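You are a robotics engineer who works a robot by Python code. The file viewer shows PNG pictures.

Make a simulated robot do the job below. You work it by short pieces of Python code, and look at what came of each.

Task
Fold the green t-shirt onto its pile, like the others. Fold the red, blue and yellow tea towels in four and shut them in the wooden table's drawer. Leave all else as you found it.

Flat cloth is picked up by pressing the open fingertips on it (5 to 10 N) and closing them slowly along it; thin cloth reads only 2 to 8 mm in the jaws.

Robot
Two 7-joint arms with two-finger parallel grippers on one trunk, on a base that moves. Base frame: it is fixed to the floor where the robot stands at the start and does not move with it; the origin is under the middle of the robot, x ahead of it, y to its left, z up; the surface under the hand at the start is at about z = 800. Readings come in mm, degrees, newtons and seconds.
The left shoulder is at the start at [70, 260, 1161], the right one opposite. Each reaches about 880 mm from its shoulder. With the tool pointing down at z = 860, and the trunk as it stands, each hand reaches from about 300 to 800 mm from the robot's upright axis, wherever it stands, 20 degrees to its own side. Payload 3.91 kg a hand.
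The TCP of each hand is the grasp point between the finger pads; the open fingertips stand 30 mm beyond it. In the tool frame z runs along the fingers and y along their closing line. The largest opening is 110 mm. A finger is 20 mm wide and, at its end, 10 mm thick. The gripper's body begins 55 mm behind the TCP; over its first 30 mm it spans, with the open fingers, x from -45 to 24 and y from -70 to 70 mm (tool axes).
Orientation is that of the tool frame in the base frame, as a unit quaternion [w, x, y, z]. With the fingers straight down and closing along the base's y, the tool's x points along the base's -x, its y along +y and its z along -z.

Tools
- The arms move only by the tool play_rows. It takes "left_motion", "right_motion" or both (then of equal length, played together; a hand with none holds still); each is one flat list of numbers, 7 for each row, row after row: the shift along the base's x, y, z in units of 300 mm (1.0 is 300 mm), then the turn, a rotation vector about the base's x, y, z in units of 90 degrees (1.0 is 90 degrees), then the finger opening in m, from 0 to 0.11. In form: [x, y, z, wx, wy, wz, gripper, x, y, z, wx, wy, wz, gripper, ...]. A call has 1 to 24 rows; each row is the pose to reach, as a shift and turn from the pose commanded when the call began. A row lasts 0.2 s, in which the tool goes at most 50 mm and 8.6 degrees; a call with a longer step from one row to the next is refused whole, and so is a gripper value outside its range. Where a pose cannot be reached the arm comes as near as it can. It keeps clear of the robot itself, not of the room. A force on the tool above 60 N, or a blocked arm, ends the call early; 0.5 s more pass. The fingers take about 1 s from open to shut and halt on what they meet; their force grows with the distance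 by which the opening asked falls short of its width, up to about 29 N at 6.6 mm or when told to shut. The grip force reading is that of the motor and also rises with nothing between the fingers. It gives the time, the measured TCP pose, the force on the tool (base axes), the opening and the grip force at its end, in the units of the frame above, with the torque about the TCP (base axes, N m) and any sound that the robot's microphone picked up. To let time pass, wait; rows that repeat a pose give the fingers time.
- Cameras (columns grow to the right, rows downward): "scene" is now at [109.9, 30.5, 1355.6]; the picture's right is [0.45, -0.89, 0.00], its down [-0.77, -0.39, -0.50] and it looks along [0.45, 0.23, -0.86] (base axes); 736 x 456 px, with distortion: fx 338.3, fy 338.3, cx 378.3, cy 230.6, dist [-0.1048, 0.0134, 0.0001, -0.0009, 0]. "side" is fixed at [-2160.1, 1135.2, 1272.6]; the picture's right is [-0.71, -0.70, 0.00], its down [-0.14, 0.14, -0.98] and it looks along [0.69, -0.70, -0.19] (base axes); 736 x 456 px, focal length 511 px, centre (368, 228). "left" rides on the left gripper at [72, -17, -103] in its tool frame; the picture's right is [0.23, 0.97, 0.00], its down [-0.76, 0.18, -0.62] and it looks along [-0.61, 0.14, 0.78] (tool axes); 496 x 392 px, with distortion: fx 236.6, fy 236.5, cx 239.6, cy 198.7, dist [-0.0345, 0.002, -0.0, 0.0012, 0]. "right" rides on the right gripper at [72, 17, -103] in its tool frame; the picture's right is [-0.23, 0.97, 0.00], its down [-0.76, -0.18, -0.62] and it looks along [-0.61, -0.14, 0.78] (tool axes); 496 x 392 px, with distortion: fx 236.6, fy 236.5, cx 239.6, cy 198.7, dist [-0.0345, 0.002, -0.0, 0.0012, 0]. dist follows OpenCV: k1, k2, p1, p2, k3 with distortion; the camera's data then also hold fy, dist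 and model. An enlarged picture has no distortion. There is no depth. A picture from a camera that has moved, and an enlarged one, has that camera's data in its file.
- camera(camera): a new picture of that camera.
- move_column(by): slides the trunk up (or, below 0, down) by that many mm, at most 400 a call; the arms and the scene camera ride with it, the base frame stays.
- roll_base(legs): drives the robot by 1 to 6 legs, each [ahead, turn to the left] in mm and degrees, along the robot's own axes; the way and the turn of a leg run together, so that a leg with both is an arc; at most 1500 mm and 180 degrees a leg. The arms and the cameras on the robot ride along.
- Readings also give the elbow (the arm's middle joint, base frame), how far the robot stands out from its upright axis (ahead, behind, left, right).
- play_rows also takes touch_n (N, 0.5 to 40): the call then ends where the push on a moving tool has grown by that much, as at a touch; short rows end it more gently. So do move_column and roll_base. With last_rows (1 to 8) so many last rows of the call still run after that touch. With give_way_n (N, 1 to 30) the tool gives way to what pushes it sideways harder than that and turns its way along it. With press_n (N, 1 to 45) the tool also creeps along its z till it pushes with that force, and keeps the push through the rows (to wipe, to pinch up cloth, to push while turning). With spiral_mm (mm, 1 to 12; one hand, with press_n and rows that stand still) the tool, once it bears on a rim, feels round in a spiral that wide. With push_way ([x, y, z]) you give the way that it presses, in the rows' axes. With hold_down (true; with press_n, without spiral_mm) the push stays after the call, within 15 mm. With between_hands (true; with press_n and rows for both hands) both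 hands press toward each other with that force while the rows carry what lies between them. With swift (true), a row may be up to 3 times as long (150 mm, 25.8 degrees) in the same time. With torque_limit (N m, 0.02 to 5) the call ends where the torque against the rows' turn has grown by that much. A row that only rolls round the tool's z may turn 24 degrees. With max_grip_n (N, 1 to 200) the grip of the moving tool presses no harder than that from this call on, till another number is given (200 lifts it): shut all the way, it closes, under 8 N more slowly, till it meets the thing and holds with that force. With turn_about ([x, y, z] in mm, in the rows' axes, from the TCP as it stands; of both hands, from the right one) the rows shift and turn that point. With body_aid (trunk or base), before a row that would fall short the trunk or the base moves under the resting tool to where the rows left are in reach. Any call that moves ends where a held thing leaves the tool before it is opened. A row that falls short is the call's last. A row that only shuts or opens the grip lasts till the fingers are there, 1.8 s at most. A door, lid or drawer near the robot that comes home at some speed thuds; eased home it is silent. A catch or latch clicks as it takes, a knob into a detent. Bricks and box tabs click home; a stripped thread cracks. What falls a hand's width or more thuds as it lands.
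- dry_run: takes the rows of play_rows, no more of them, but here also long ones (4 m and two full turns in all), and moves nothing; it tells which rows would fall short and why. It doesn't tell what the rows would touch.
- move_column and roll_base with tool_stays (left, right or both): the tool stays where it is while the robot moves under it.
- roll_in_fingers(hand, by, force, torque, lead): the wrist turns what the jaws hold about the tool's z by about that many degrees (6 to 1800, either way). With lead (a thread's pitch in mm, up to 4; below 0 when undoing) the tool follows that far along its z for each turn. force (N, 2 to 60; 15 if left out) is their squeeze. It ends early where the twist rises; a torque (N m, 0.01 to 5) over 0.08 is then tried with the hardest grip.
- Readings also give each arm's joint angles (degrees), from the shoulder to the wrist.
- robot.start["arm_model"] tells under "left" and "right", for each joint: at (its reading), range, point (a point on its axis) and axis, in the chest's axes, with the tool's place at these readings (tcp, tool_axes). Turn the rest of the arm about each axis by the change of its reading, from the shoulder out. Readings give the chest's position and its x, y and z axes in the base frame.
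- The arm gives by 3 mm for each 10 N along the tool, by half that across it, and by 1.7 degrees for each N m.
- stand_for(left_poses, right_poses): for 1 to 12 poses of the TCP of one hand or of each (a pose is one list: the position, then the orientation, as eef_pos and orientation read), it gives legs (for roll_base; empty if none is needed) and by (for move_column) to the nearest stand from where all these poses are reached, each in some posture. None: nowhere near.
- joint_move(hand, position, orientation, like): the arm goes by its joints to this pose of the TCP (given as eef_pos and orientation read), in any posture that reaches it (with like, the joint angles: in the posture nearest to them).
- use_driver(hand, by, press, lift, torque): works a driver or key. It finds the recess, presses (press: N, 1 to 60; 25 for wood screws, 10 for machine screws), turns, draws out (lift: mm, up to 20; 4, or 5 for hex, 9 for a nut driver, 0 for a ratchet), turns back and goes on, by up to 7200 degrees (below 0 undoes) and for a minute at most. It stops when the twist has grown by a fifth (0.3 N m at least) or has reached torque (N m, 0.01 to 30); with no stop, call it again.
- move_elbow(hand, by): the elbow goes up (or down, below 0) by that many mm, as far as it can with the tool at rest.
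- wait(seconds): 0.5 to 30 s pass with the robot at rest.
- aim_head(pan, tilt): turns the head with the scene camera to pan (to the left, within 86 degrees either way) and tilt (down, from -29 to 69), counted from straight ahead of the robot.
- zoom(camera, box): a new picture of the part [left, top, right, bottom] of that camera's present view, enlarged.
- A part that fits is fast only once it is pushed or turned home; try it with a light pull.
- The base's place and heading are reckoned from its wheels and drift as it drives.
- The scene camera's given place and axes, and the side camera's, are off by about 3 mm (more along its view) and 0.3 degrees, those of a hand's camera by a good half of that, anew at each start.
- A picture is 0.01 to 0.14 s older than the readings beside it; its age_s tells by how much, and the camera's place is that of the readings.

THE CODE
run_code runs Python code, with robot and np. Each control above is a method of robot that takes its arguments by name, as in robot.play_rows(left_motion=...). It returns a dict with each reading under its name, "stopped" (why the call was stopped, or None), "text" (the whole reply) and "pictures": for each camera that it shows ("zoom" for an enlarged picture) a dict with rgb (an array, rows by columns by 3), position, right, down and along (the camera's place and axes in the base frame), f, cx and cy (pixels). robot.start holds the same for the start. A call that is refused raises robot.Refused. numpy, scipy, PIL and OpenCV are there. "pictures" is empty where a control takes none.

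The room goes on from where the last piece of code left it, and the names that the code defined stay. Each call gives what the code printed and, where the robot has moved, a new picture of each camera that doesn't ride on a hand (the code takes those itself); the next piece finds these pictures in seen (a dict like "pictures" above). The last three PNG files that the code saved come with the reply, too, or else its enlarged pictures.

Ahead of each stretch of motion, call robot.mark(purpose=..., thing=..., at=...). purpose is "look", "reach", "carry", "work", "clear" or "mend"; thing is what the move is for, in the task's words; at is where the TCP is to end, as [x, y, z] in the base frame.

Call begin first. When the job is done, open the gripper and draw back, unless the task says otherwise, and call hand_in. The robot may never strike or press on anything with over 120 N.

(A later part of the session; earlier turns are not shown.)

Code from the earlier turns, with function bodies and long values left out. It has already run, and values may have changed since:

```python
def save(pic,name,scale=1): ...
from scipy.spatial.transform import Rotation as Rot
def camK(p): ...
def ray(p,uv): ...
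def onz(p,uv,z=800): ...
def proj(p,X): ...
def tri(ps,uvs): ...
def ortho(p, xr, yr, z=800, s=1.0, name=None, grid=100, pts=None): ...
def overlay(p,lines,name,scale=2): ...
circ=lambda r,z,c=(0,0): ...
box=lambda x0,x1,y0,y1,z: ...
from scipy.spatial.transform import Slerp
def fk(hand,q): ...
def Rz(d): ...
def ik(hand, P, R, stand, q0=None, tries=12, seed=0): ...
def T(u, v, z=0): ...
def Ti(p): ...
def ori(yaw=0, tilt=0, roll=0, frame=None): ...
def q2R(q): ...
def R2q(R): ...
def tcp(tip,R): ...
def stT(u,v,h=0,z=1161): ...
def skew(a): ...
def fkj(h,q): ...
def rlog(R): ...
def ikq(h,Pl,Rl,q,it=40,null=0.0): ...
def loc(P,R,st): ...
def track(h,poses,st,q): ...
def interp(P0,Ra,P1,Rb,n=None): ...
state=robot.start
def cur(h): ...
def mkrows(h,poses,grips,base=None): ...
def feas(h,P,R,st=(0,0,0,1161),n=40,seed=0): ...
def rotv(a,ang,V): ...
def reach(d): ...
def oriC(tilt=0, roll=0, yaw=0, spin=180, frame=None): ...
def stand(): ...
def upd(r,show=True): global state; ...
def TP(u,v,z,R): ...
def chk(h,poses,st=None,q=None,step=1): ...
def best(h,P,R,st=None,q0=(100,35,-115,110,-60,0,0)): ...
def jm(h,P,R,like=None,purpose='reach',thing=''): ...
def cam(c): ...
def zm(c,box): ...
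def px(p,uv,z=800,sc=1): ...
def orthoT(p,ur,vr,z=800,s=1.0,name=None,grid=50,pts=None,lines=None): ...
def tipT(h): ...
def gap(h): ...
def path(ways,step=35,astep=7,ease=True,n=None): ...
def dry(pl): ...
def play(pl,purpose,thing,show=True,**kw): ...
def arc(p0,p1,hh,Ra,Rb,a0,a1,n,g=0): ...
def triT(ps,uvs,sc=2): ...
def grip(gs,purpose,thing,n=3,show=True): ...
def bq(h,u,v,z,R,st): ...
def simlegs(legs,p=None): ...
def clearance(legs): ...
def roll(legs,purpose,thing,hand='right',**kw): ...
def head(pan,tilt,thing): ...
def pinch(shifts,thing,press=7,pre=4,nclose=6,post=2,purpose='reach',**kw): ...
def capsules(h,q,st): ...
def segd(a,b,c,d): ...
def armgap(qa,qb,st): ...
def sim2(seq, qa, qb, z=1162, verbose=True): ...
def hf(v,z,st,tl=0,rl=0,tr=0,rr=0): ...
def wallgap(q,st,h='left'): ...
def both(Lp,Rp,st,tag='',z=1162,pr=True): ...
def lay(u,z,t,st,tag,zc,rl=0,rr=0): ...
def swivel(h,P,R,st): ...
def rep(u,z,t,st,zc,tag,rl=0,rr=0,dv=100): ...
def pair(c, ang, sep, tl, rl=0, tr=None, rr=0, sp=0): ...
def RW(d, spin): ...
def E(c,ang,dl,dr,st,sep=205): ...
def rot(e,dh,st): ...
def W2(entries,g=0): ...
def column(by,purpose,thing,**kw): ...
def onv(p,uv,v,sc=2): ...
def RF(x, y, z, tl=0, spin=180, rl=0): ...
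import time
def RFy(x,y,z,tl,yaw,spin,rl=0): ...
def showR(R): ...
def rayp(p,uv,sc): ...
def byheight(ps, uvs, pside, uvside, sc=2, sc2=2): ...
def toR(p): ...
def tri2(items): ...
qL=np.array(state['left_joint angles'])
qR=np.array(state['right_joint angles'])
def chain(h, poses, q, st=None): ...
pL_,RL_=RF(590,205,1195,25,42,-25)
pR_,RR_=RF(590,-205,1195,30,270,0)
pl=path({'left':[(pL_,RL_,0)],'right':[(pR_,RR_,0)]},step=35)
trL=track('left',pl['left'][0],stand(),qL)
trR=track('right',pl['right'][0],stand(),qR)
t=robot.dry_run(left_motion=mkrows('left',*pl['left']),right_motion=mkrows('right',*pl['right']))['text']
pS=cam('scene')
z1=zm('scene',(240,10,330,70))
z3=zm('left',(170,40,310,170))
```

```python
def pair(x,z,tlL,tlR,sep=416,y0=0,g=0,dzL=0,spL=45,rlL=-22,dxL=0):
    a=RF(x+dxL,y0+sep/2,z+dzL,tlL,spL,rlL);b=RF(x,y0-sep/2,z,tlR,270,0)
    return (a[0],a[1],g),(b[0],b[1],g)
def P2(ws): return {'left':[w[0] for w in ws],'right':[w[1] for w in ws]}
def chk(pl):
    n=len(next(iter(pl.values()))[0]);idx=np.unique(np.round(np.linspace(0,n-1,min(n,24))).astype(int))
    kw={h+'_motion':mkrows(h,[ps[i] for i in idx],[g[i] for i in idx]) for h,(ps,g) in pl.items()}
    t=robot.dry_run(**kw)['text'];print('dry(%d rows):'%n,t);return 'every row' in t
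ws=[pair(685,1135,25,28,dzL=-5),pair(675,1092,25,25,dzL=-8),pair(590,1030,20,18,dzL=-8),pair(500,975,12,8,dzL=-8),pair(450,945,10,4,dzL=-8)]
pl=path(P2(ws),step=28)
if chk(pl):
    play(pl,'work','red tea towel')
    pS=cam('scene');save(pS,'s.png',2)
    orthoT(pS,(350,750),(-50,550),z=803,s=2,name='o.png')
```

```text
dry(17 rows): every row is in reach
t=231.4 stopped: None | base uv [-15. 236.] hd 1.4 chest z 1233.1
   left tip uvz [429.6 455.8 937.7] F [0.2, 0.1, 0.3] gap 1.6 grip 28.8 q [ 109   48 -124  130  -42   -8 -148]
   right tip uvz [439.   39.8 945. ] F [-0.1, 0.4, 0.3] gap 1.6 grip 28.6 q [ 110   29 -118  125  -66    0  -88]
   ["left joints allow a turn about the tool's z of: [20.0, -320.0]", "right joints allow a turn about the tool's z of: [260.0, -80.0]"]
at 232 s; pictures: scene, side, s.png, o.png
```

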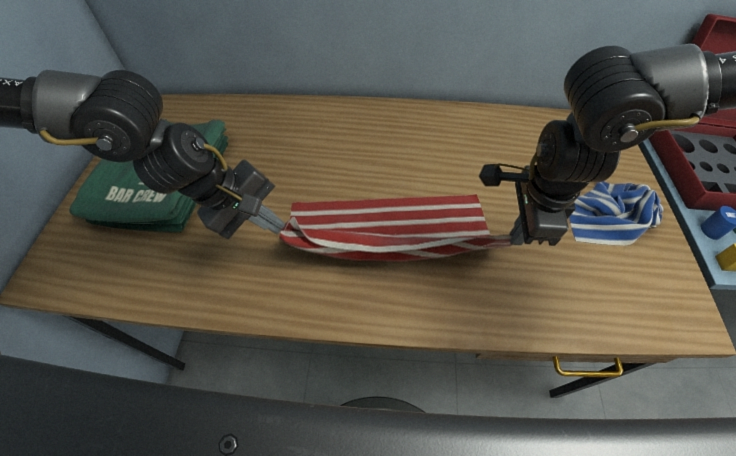

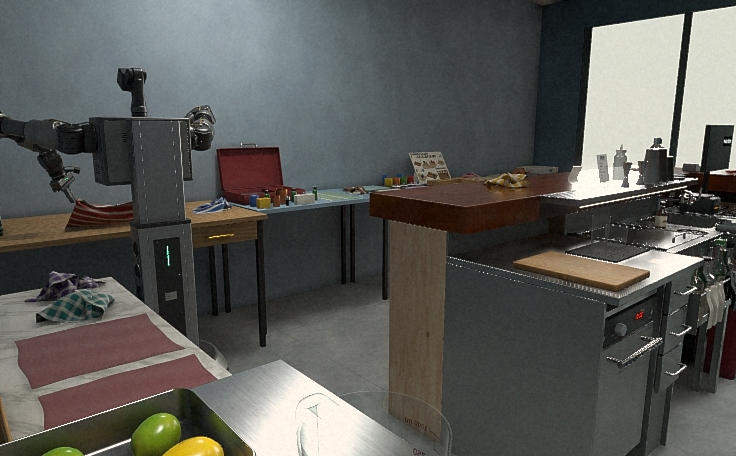

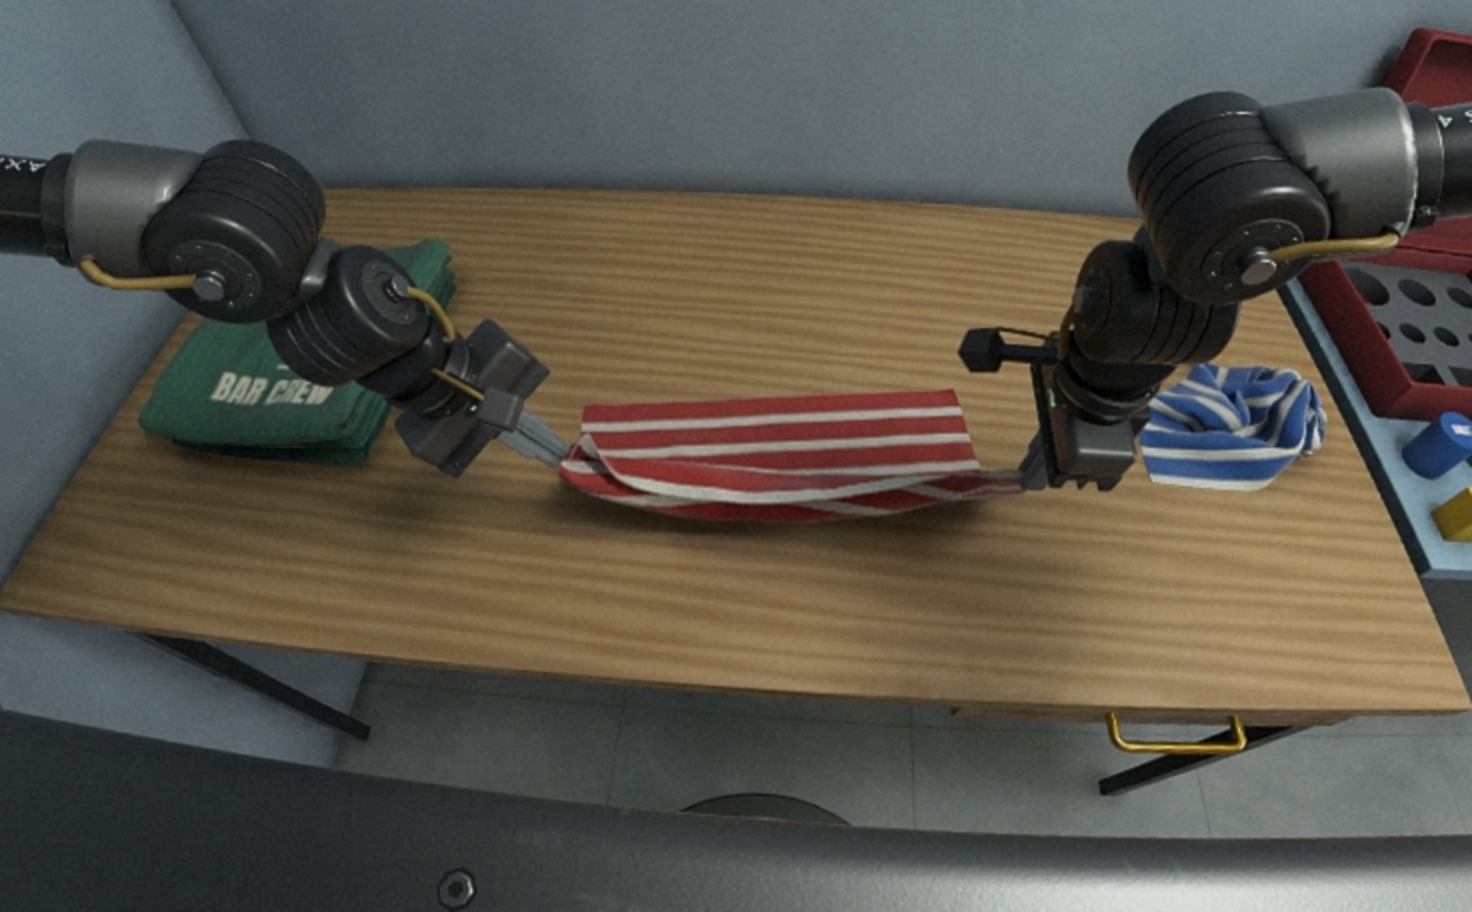

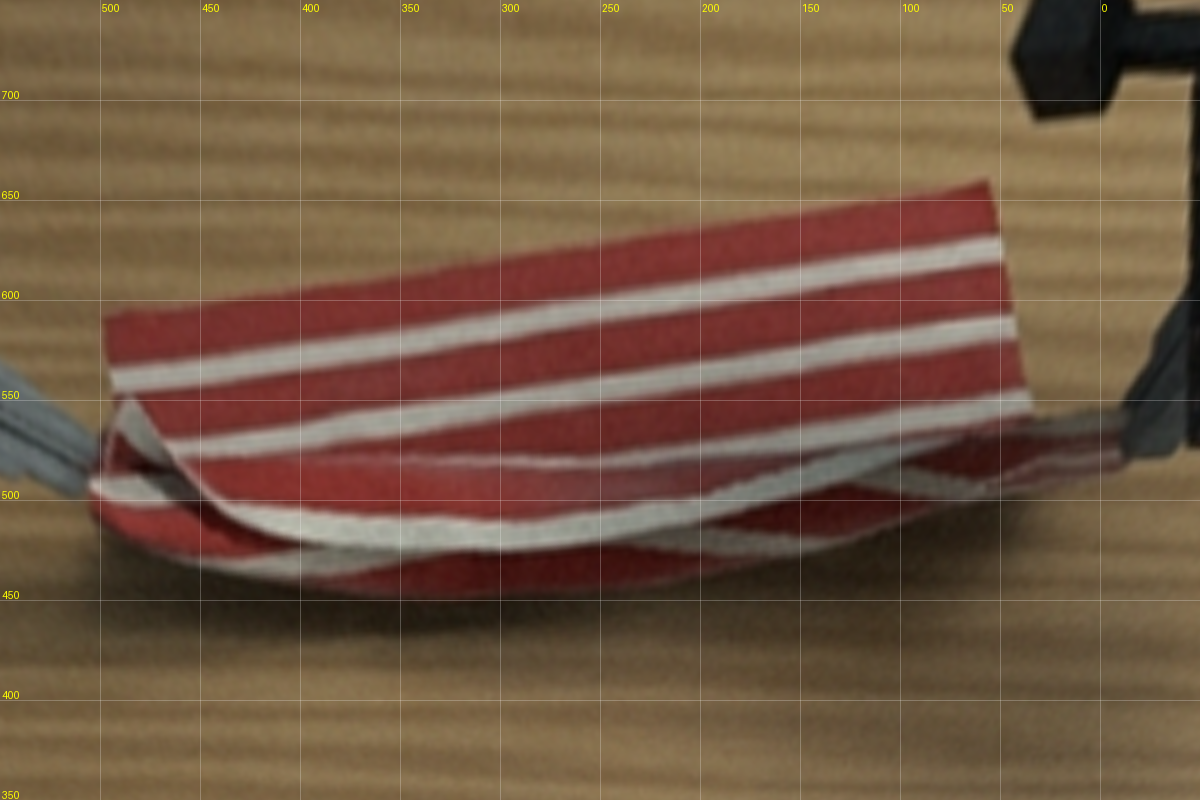

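```python
def lerp(a,b,s): return np.array(a,float)*(1-s)+np.array(b,float)*s
def slR(a,b,s): return Slerp([0,1],Rot.from_matrix(np.array([a,b])))(s).as_matrix()
L0,R0=tipT('left'),tipT('right');Lr0,Rr0=cur('left')[1],cur('right')[1]
L1=np.array([560,473,822.]);R1=np.array([632,65,818.])
for tl in (-20,-12,-5):
    Lr1=oriC(tl,-20,yaw=9,spin=45);Rr1=oriC(tl,0,yaw=9,spin=270)
    w={'left':[(lerp(L0,L1,.5)+[0,0,14],slR(Lr0,Lr1,.5),0),(L1,Lr1,0)],'right':[(lerp(R0,R1,.5)+[0,0,18],slR(Rr0,Rr1,.5),0),(R1,Rr1,0)]}
    pl=path(w,step=25)
    if chk(pl):
        play(pl,'work','red tea towel');break
pS=cam('scene');zz=zm('scene',(250,150,530,300));save(zz,'s.png',2)
orthoT(zz,(400,720),(0,550),z=805,s=2.4,name='o.png')
```

```text
dry(12 rows): right hand would fall short: row 10, 11, 12 (row 10: joint 3 at its end (1 is at the shoulder); short by 17.0 mm and 2.0 degrees; another posture of the arm reaches the last pose; with body_aid the robot looks for a place from which the rows are in reach)
dry(12 rows): right hand would fall short: row 12 (row 12: joint 3 at its end (1 is at the shoulder); short by 8.0 mm and 1.0 degrees; another posture of the arm reaches the last pose; with body_aid the robot looks for a place from which the rows are in reach)
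dry(12 rows): every row is in reach
t=234.6 stopped: None | base uv [-15. 236.] hd 1.4 chest z 1233.2
   left tip uvz [559.2 473.2 821.9] F [0.0, 0.2, 0.1] gap 1.6 grip 29.3 q [  93   30 -127   80  -39   22 -162]
   right tip uvz [632.   65.9 818.7] F [-0.4, 0.2, 0.2] gap 1.6 grip 28.8 q [  90    3 -133   47  -59   31 -137]
   ["left joints allow a turn about the tool's z of: [20.0, -360.0]", "right joints allow a turn about the tool's z of: [350.0, -40.0]"]
at 235 s; pictures: scene, side, s.png, o.png
```

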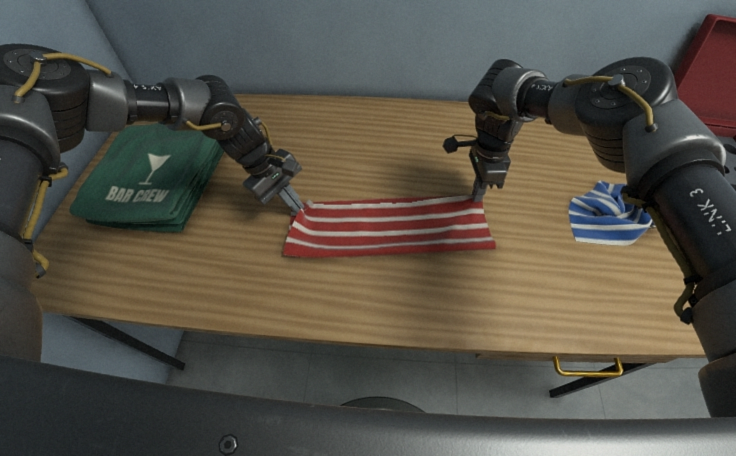

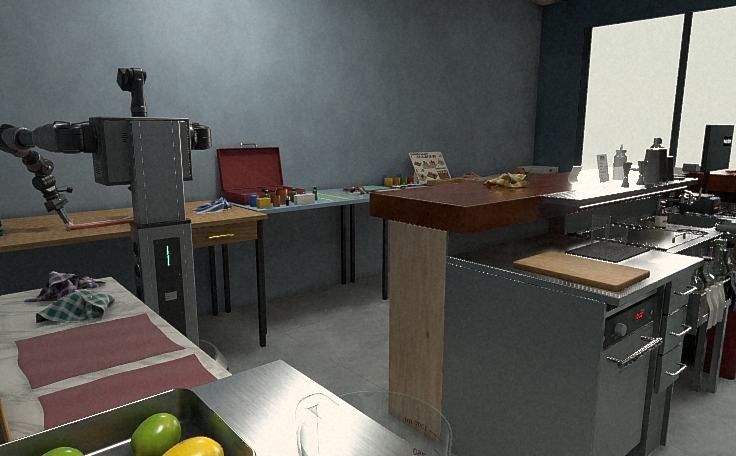

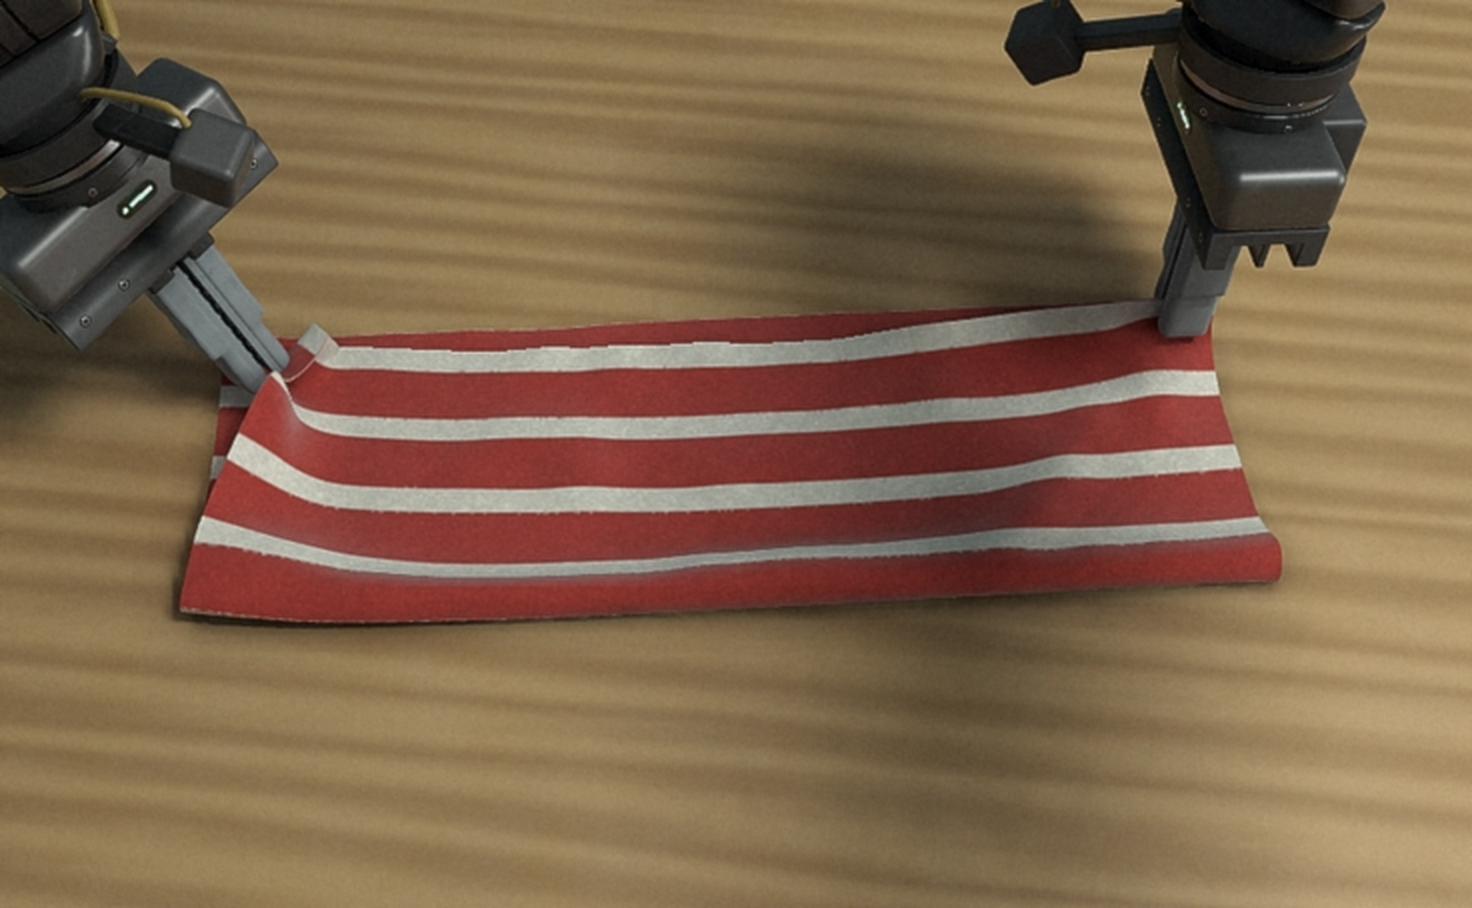

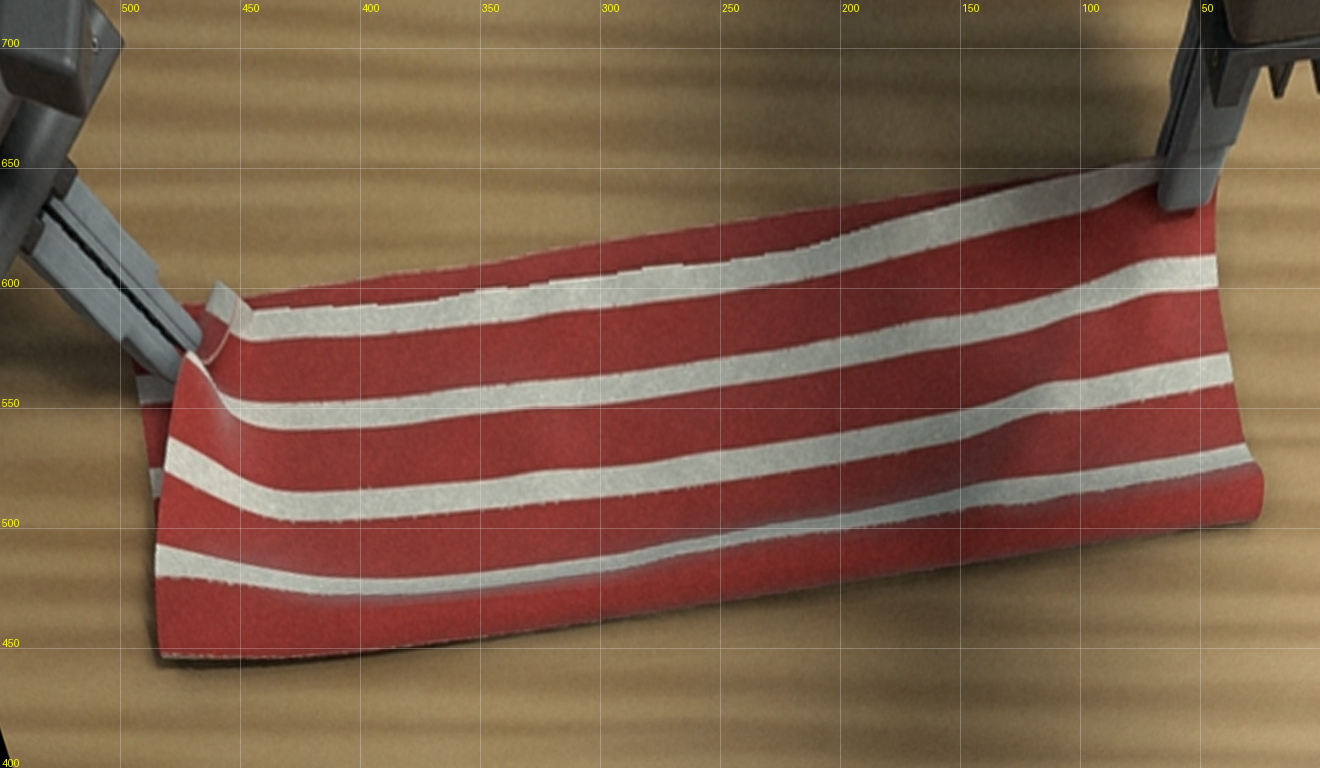

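```python
Lr,Rr=cur('left')[1],cur('right')[1]
pl=path({'left':[((570,480,811),Lr,0)],'right':[((642,66,809),oriC(0,0,yaw=9,spin=270),0)]},step=15)
if chk(pl):
    play(pl,'work','red tea towel',show=False)
    pl=path({'left':[((571,481,812),Lr,20),((576,492,845),Lr,30),((540,500,880),oriC(0,-8,yaw=9,spin=30),36)],
             'right':[((644,66,810),cur('right')[1],24),((656,62,850),oriC(5,0,yaw=9,spin=270),36),((600,-10,920),oriC(10,0,yaw=9,spin=250),40)]},step=25)
    if chk(pl): play(pl,'clear','red tea towel')
zz=zm('scene',(250,150,530,300));save(zz,'s.png',2)
orthoT(zz,(400,720),(0,550),z=805,s=2.4,name='o.png')
pL=cam('left');save(pL,'l.png',2)
```

```text
dry(4 rows): every row is in reach
dry(10 rows): every row is in reach
t=239.8 stopped: None | base uv [-15. 236.] hd 1.4 chest z 1233.0
   left tip uvz [539.8 499.2 879. ] F [0.3, -0.2, -0.4] gap 35.2 grip 0.0 q [ 105   30 -132   94  -47   12 -167]
   right tip uvz [600.3 -10.5 920.4] F [-0.1, 0.2, 0.1] gap 39.2 grip 0.1 q [ 102   31 -116   90  -63    2 -108]
   ["left joints allow a turn about the tool's z of: [10.0, -350.0]", "right joints allow a turn about the tool's z of: [280.0, -70.0]"]
at 240 s; pictures: scene, side, s.png, o.png, l.png
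```

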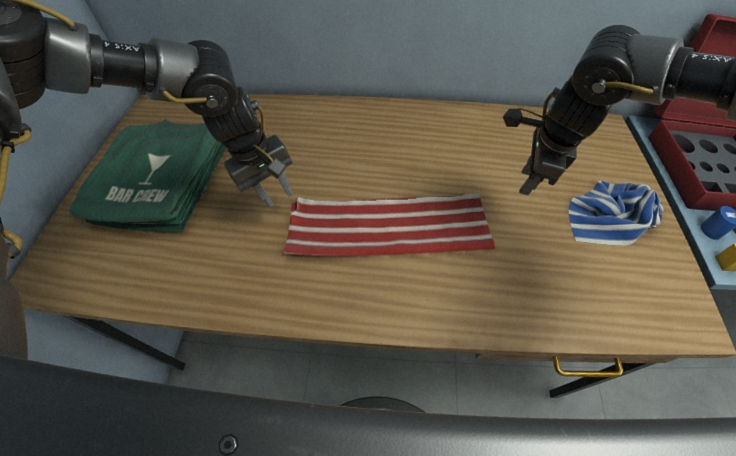

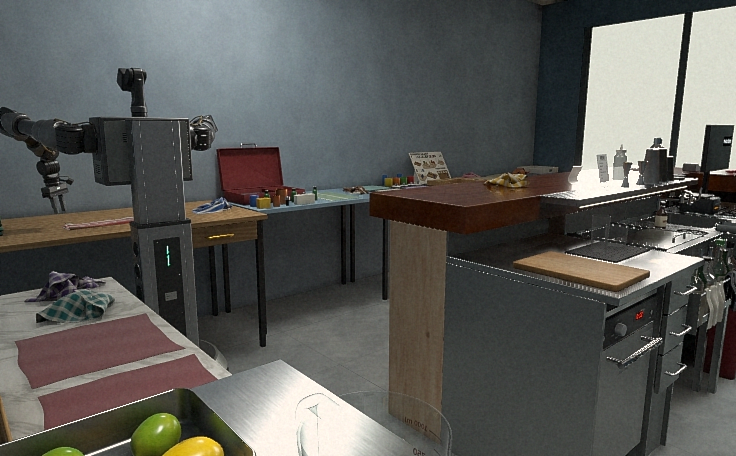

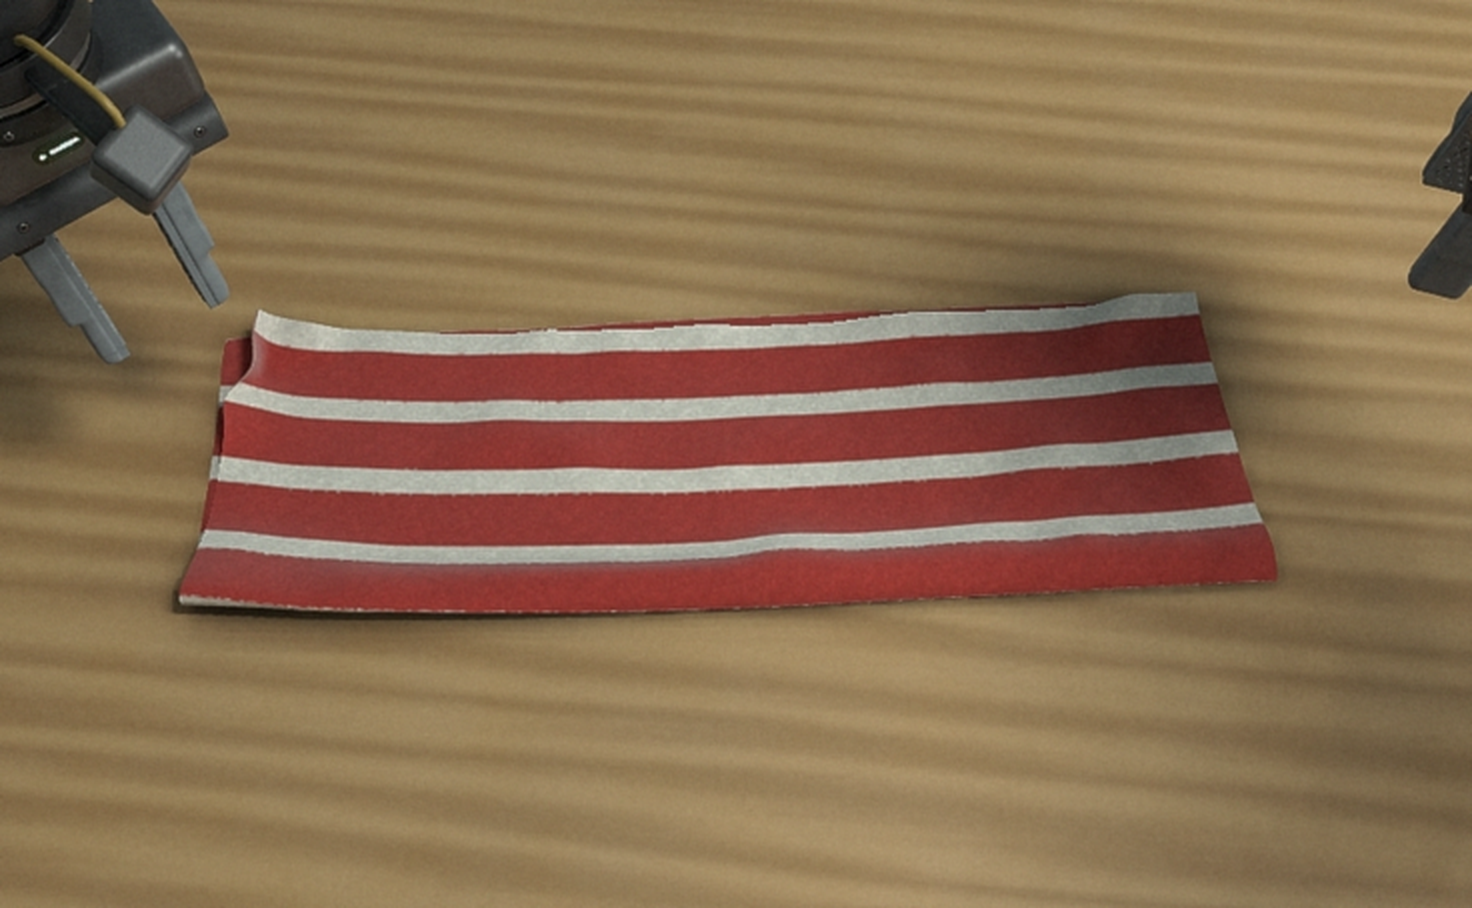

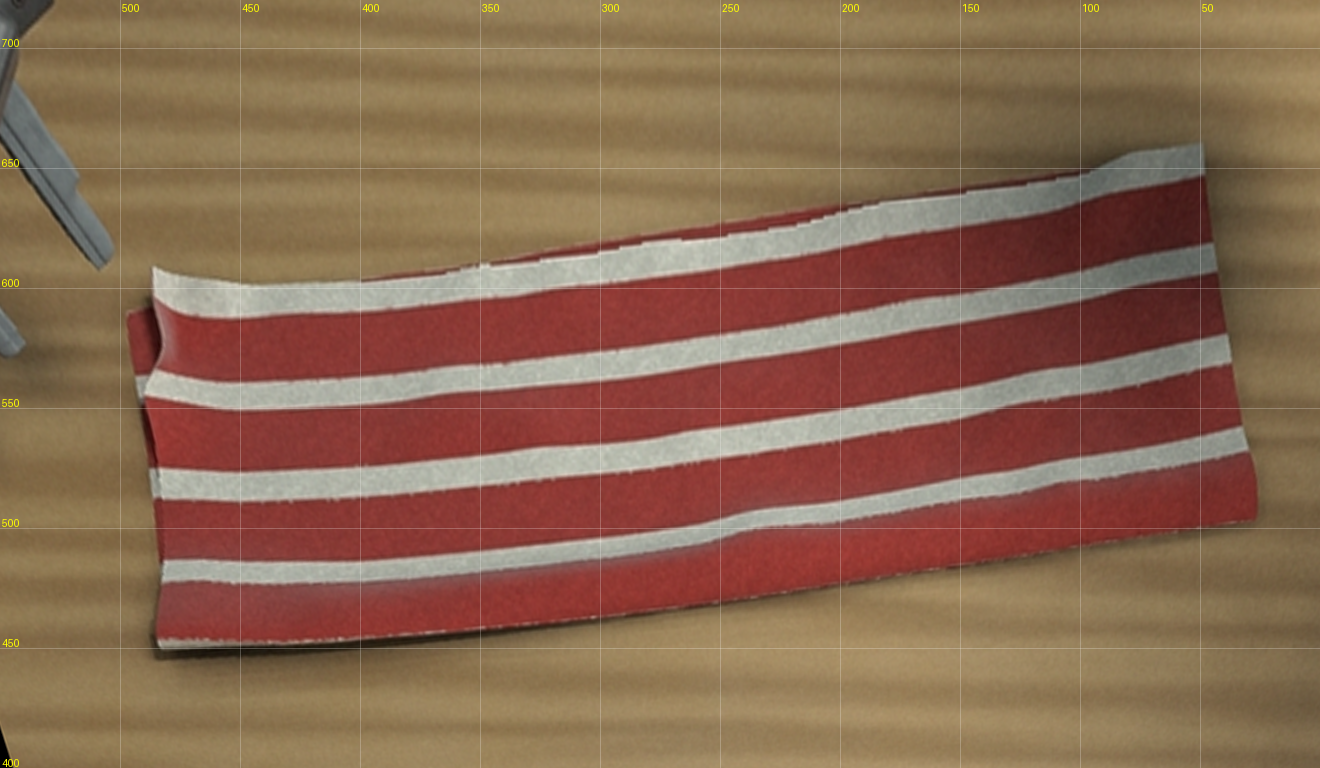

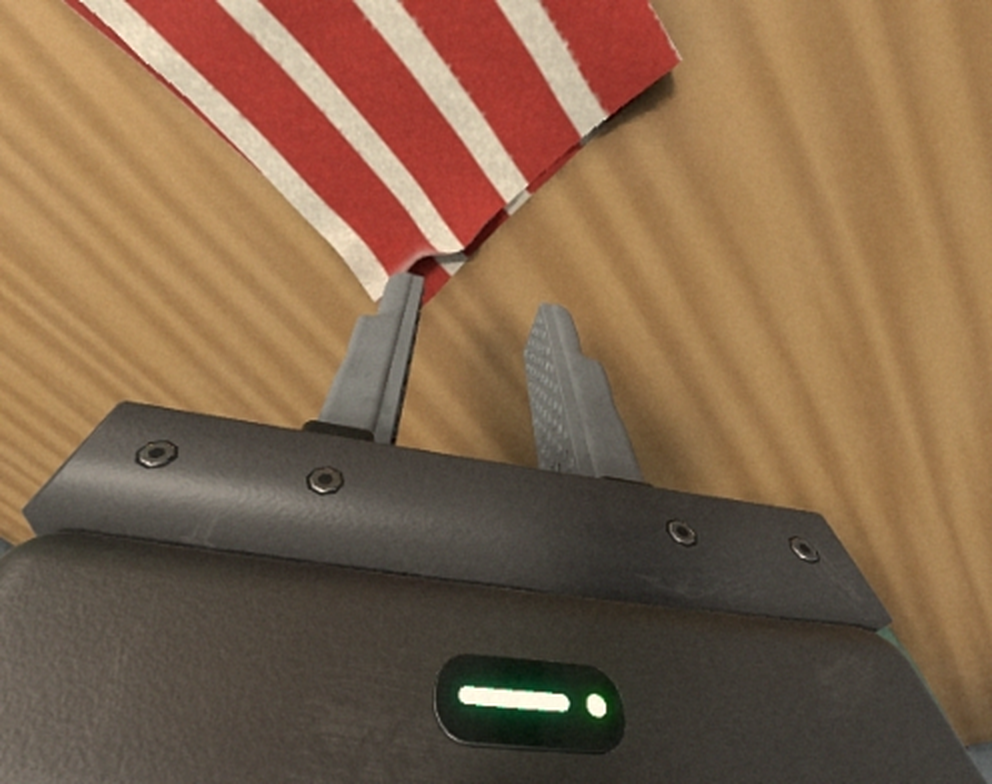

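```python
qL=np.array(state['left_joint angles']);qR=np.array(state['right_joint angles'])
for hd in (1.4,-8,-16):
  for z in (1232,1160):
    for rl in (0,-15,-30):
        print(hd,z,rl,bq('left',578,60,815,oriC(0,rl,yaw=8,spin=180),stT(-15,236,hd,z)))
# drawer handle, from two scene views is still to be measured
hz=zm('scene',(530,330,660,400));save(hz,'h.png',1.5)
hs=zm('side',(195,215,265,260));save(hs,'hs.png',1.5)
```

```text
1.4 1232 0 (np.float64(92.8), [94, -20, -144, 57, -18, 26, 17])
1.4 1232 -15 (np.float64(84.9), [91, -20, -140, 57, -27, 32, 14])
1.4 1232 -30 (np.float64(0.1), [76, -17, -103, 38, -47, 12, -25])
1.4 1160 0 (np.float64(88.8), [103, -20, -144, 62, -15, 32, 22])
1.4 1160 -15 (np.float64(43.9), [86, -20, -101, 40, -68, 11, -19])
1.4 1160 -30 (np.float64(0.1), [84, -14, -100, 49, -51, 11, -17])
-8 1232 0 (np.float64(37.8), [93, -20, -144, 51, -33, 31, 16])
-8 1232 -15 (np.float64(0.1), [81, -14, -107, 39, -59, 10, -16])
-8 1232 -30 (np.float64(0.0), [75, 0, -98, 59, -47, 0, -17])
-8 1160 0 (np.float64(73.2), [88, -20, -111, 30, -81, 25, -24])
-8 1160 -15 (np.float64(0.1), [89, -11, -107, 50, -62, 13, -8])
-8 1160 -30 (np.float64(0.0), [83, 3, -97, 68, -51, 2, -9])
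-16 1232 0 (np.float64(0.3), [84, -19, -127, 31, -65, 26, -9])
-16 1232 -15 (np.float64(0.0), [81, 1, -103, 59, -59, 1, -7])
-16 1232 -30 (np.float64(0.0), [75, 13, -97, 73, -46, -6, -12])
-16 1160 0 (np.float64(0.1), [93, -15, -121, 43, -70, 25, -5])
-16 1160 -15 (np.float64(0.0), [90, 3, -105, 67, -61, 6, 0])
-16 1160 -30 (np.float64(0.0), [83, 15, -97, 80, -50, -4, -3])
at 240 s; pictures: h.png, hs.png
```

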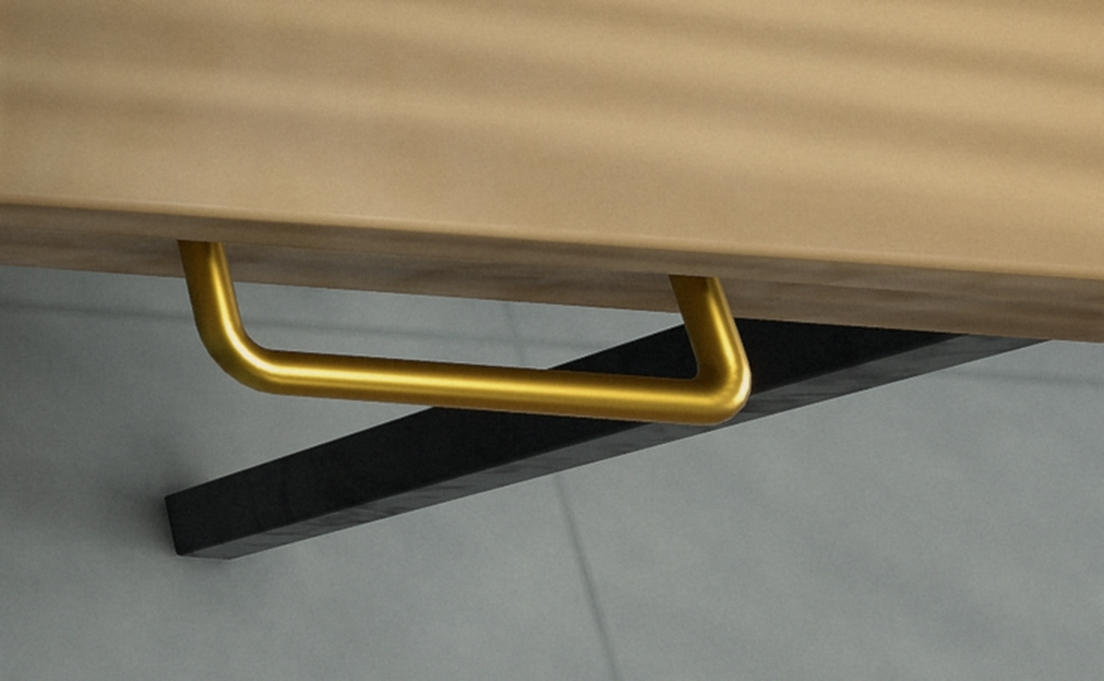

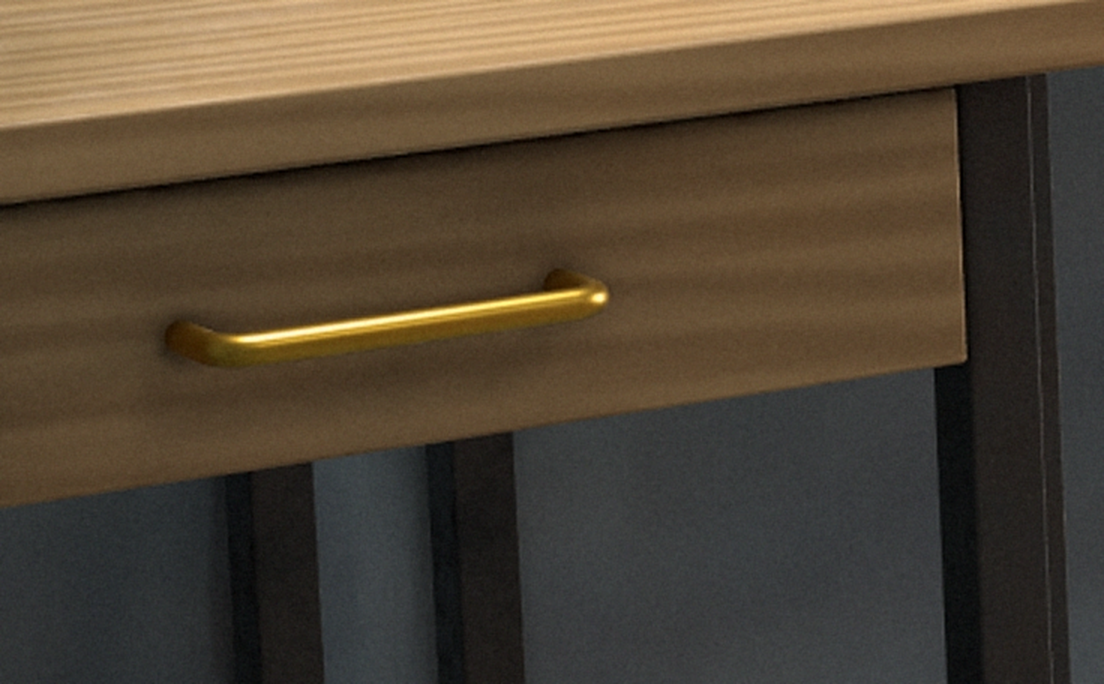

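```python
Rp=oriC(0,0,yaw=7,spin=180)
ee=np.array([-np.sin(np.radians(7)),np.cos(np.radians(7)),0])
edge=np.array([524,488.5,0]);c=edge-ee*15
pl=path({'left':[((532,488,868),oriC(0,-3,yaw=7,spin=105),42),((c[0],c[1],835),Rp,46),((c[0],c[1],809),Rp,46)]},step=30,astep=8)
if chk(pl):
    play(pl,'reach','red tea towel',show=False)
    pinch({'left':tuple(-ee[:2]*21)},'red tea towel',press=8,nclose=7)
pL=cam('left');save(pL,'l.png',2)
zz=zm('scene',(250,180,350,270));save(zz,'s.png',1.5)
```

```text
dry(22 rows): every row is in reach
t=247.4 stopped: None | base uv [-15. 236.] hd 1.4 chest z 1232.1
   left tip uvz [529.1 453.3 802. ] F [1.0, 1.7, 9.3] gap 10.0 grip 27.6 q [  86   23 -112   85  -66   -2  -22]
   right tip uvz [599.8 -10.3 920.8] F [-0.1, 0.2, 0.3] gap 39.2 grip 0.0 q [ 102   31 -116   90  -63    2 -108]
   ["left joints allow a turn about the tool's z of: [160.0, -200.0]"]
at 247 s; pictures: scene, side, l.png, s.png
```

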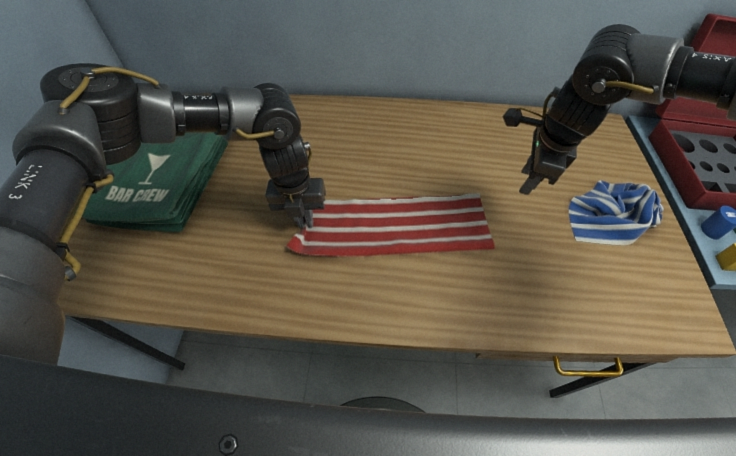

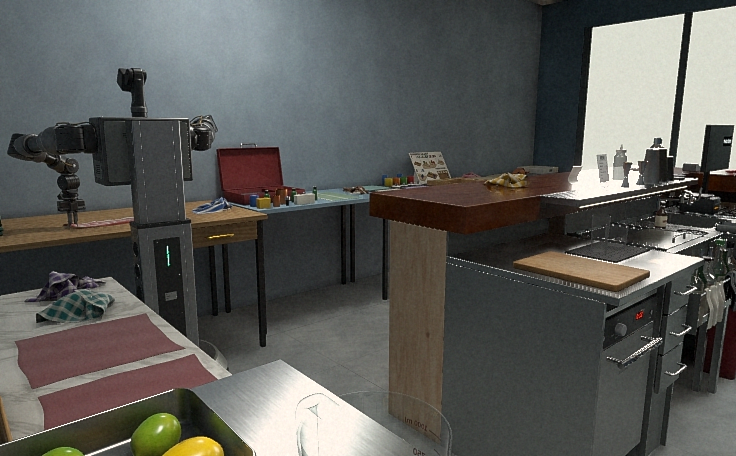

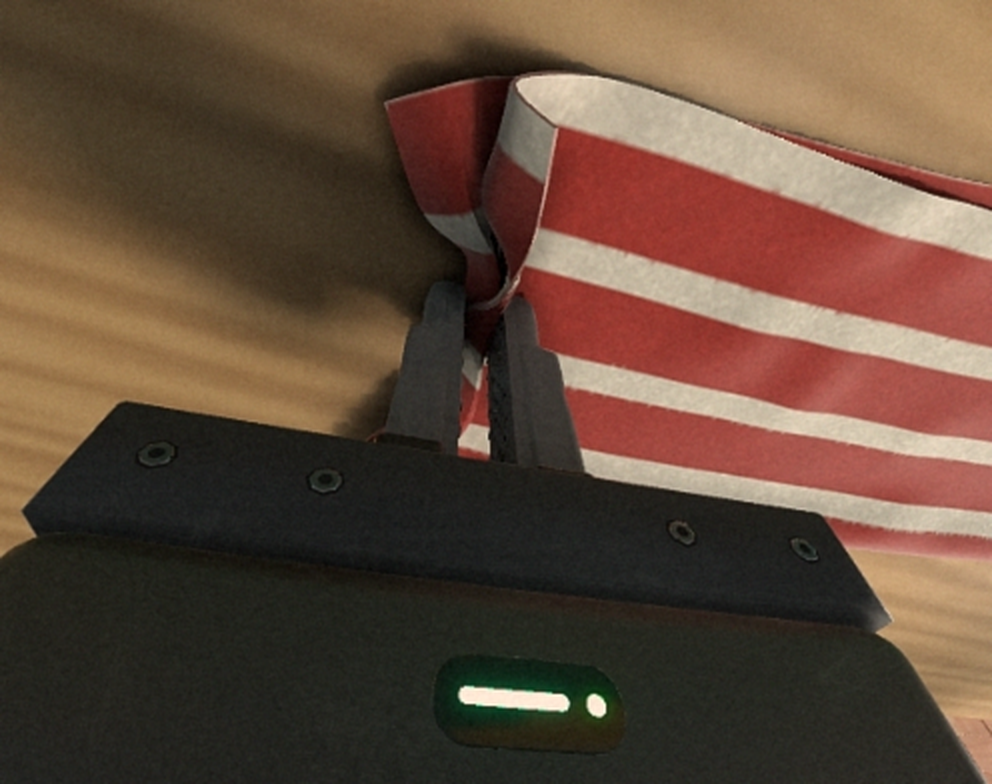

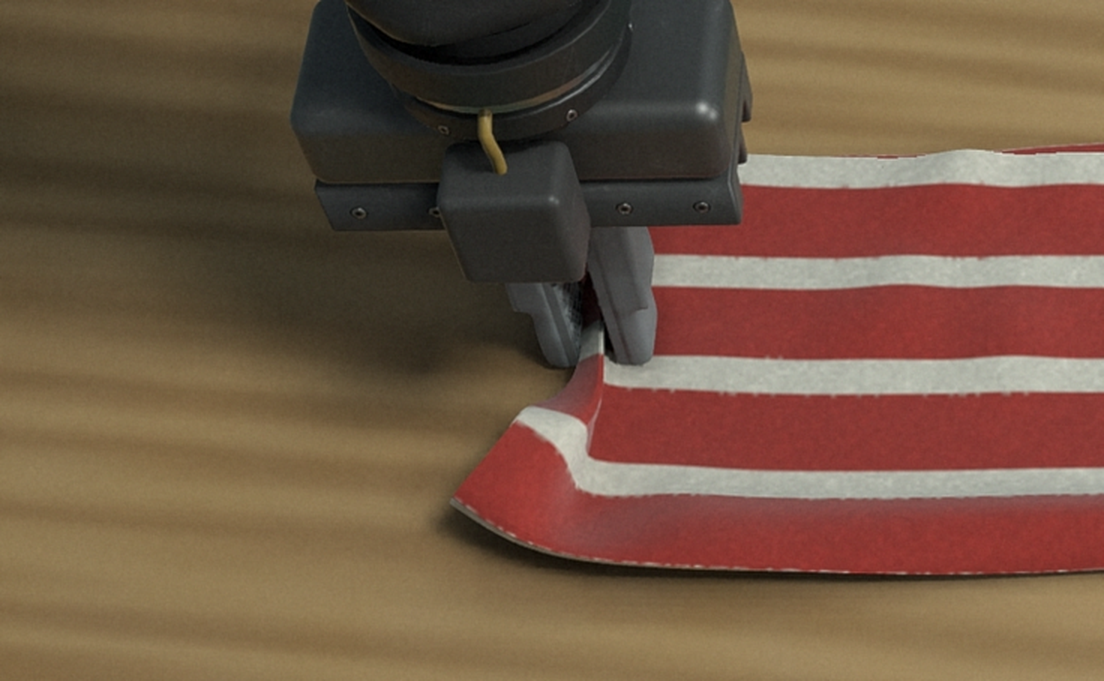

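```python
p0=tipT('left');pend=np.array([580,62,812.])
def along(s,h): q=lerp(p0,pend,s);q[2]=802+h;return q
pl=path({'left':[(along(.03,22),Rp,0),(along(.14,80),oriC(0,4,yaw=7),0),(along(.31,140),oriC(0,6,yaw=12),0)]},step=25)
if chk(pl): play(pl,'work','red tea towel')
pL=cam('left');save(pL,'l.png',2)
zz=zm('scene',(250,140,450,280));save(zz,'s.png',1.8)
```

```text
dry(10 rows): every row is in reach
t=249.9 stopped: None | base uv [-15. 236.] hd 1.4 chest z 1232.6
   left tip uvz [544.9 331.5 938. ] F [0.4, -0.3, -0.7] gap 9.6 grip 27.4 q [ 105    1 -120   79  -70   20   -2]
   right tip uvz [600.6 -10.  920.3] F [-0.1, 0.2, 0.1] gap 39.2 grip 0.0 q [ 102   31 -116   90  -63    2 -108]
   ["left joints allow a turn about the tool's z of: [180.0, -180.0]"]
at 250 s; pictures: scene, side, l.png, s.png
```

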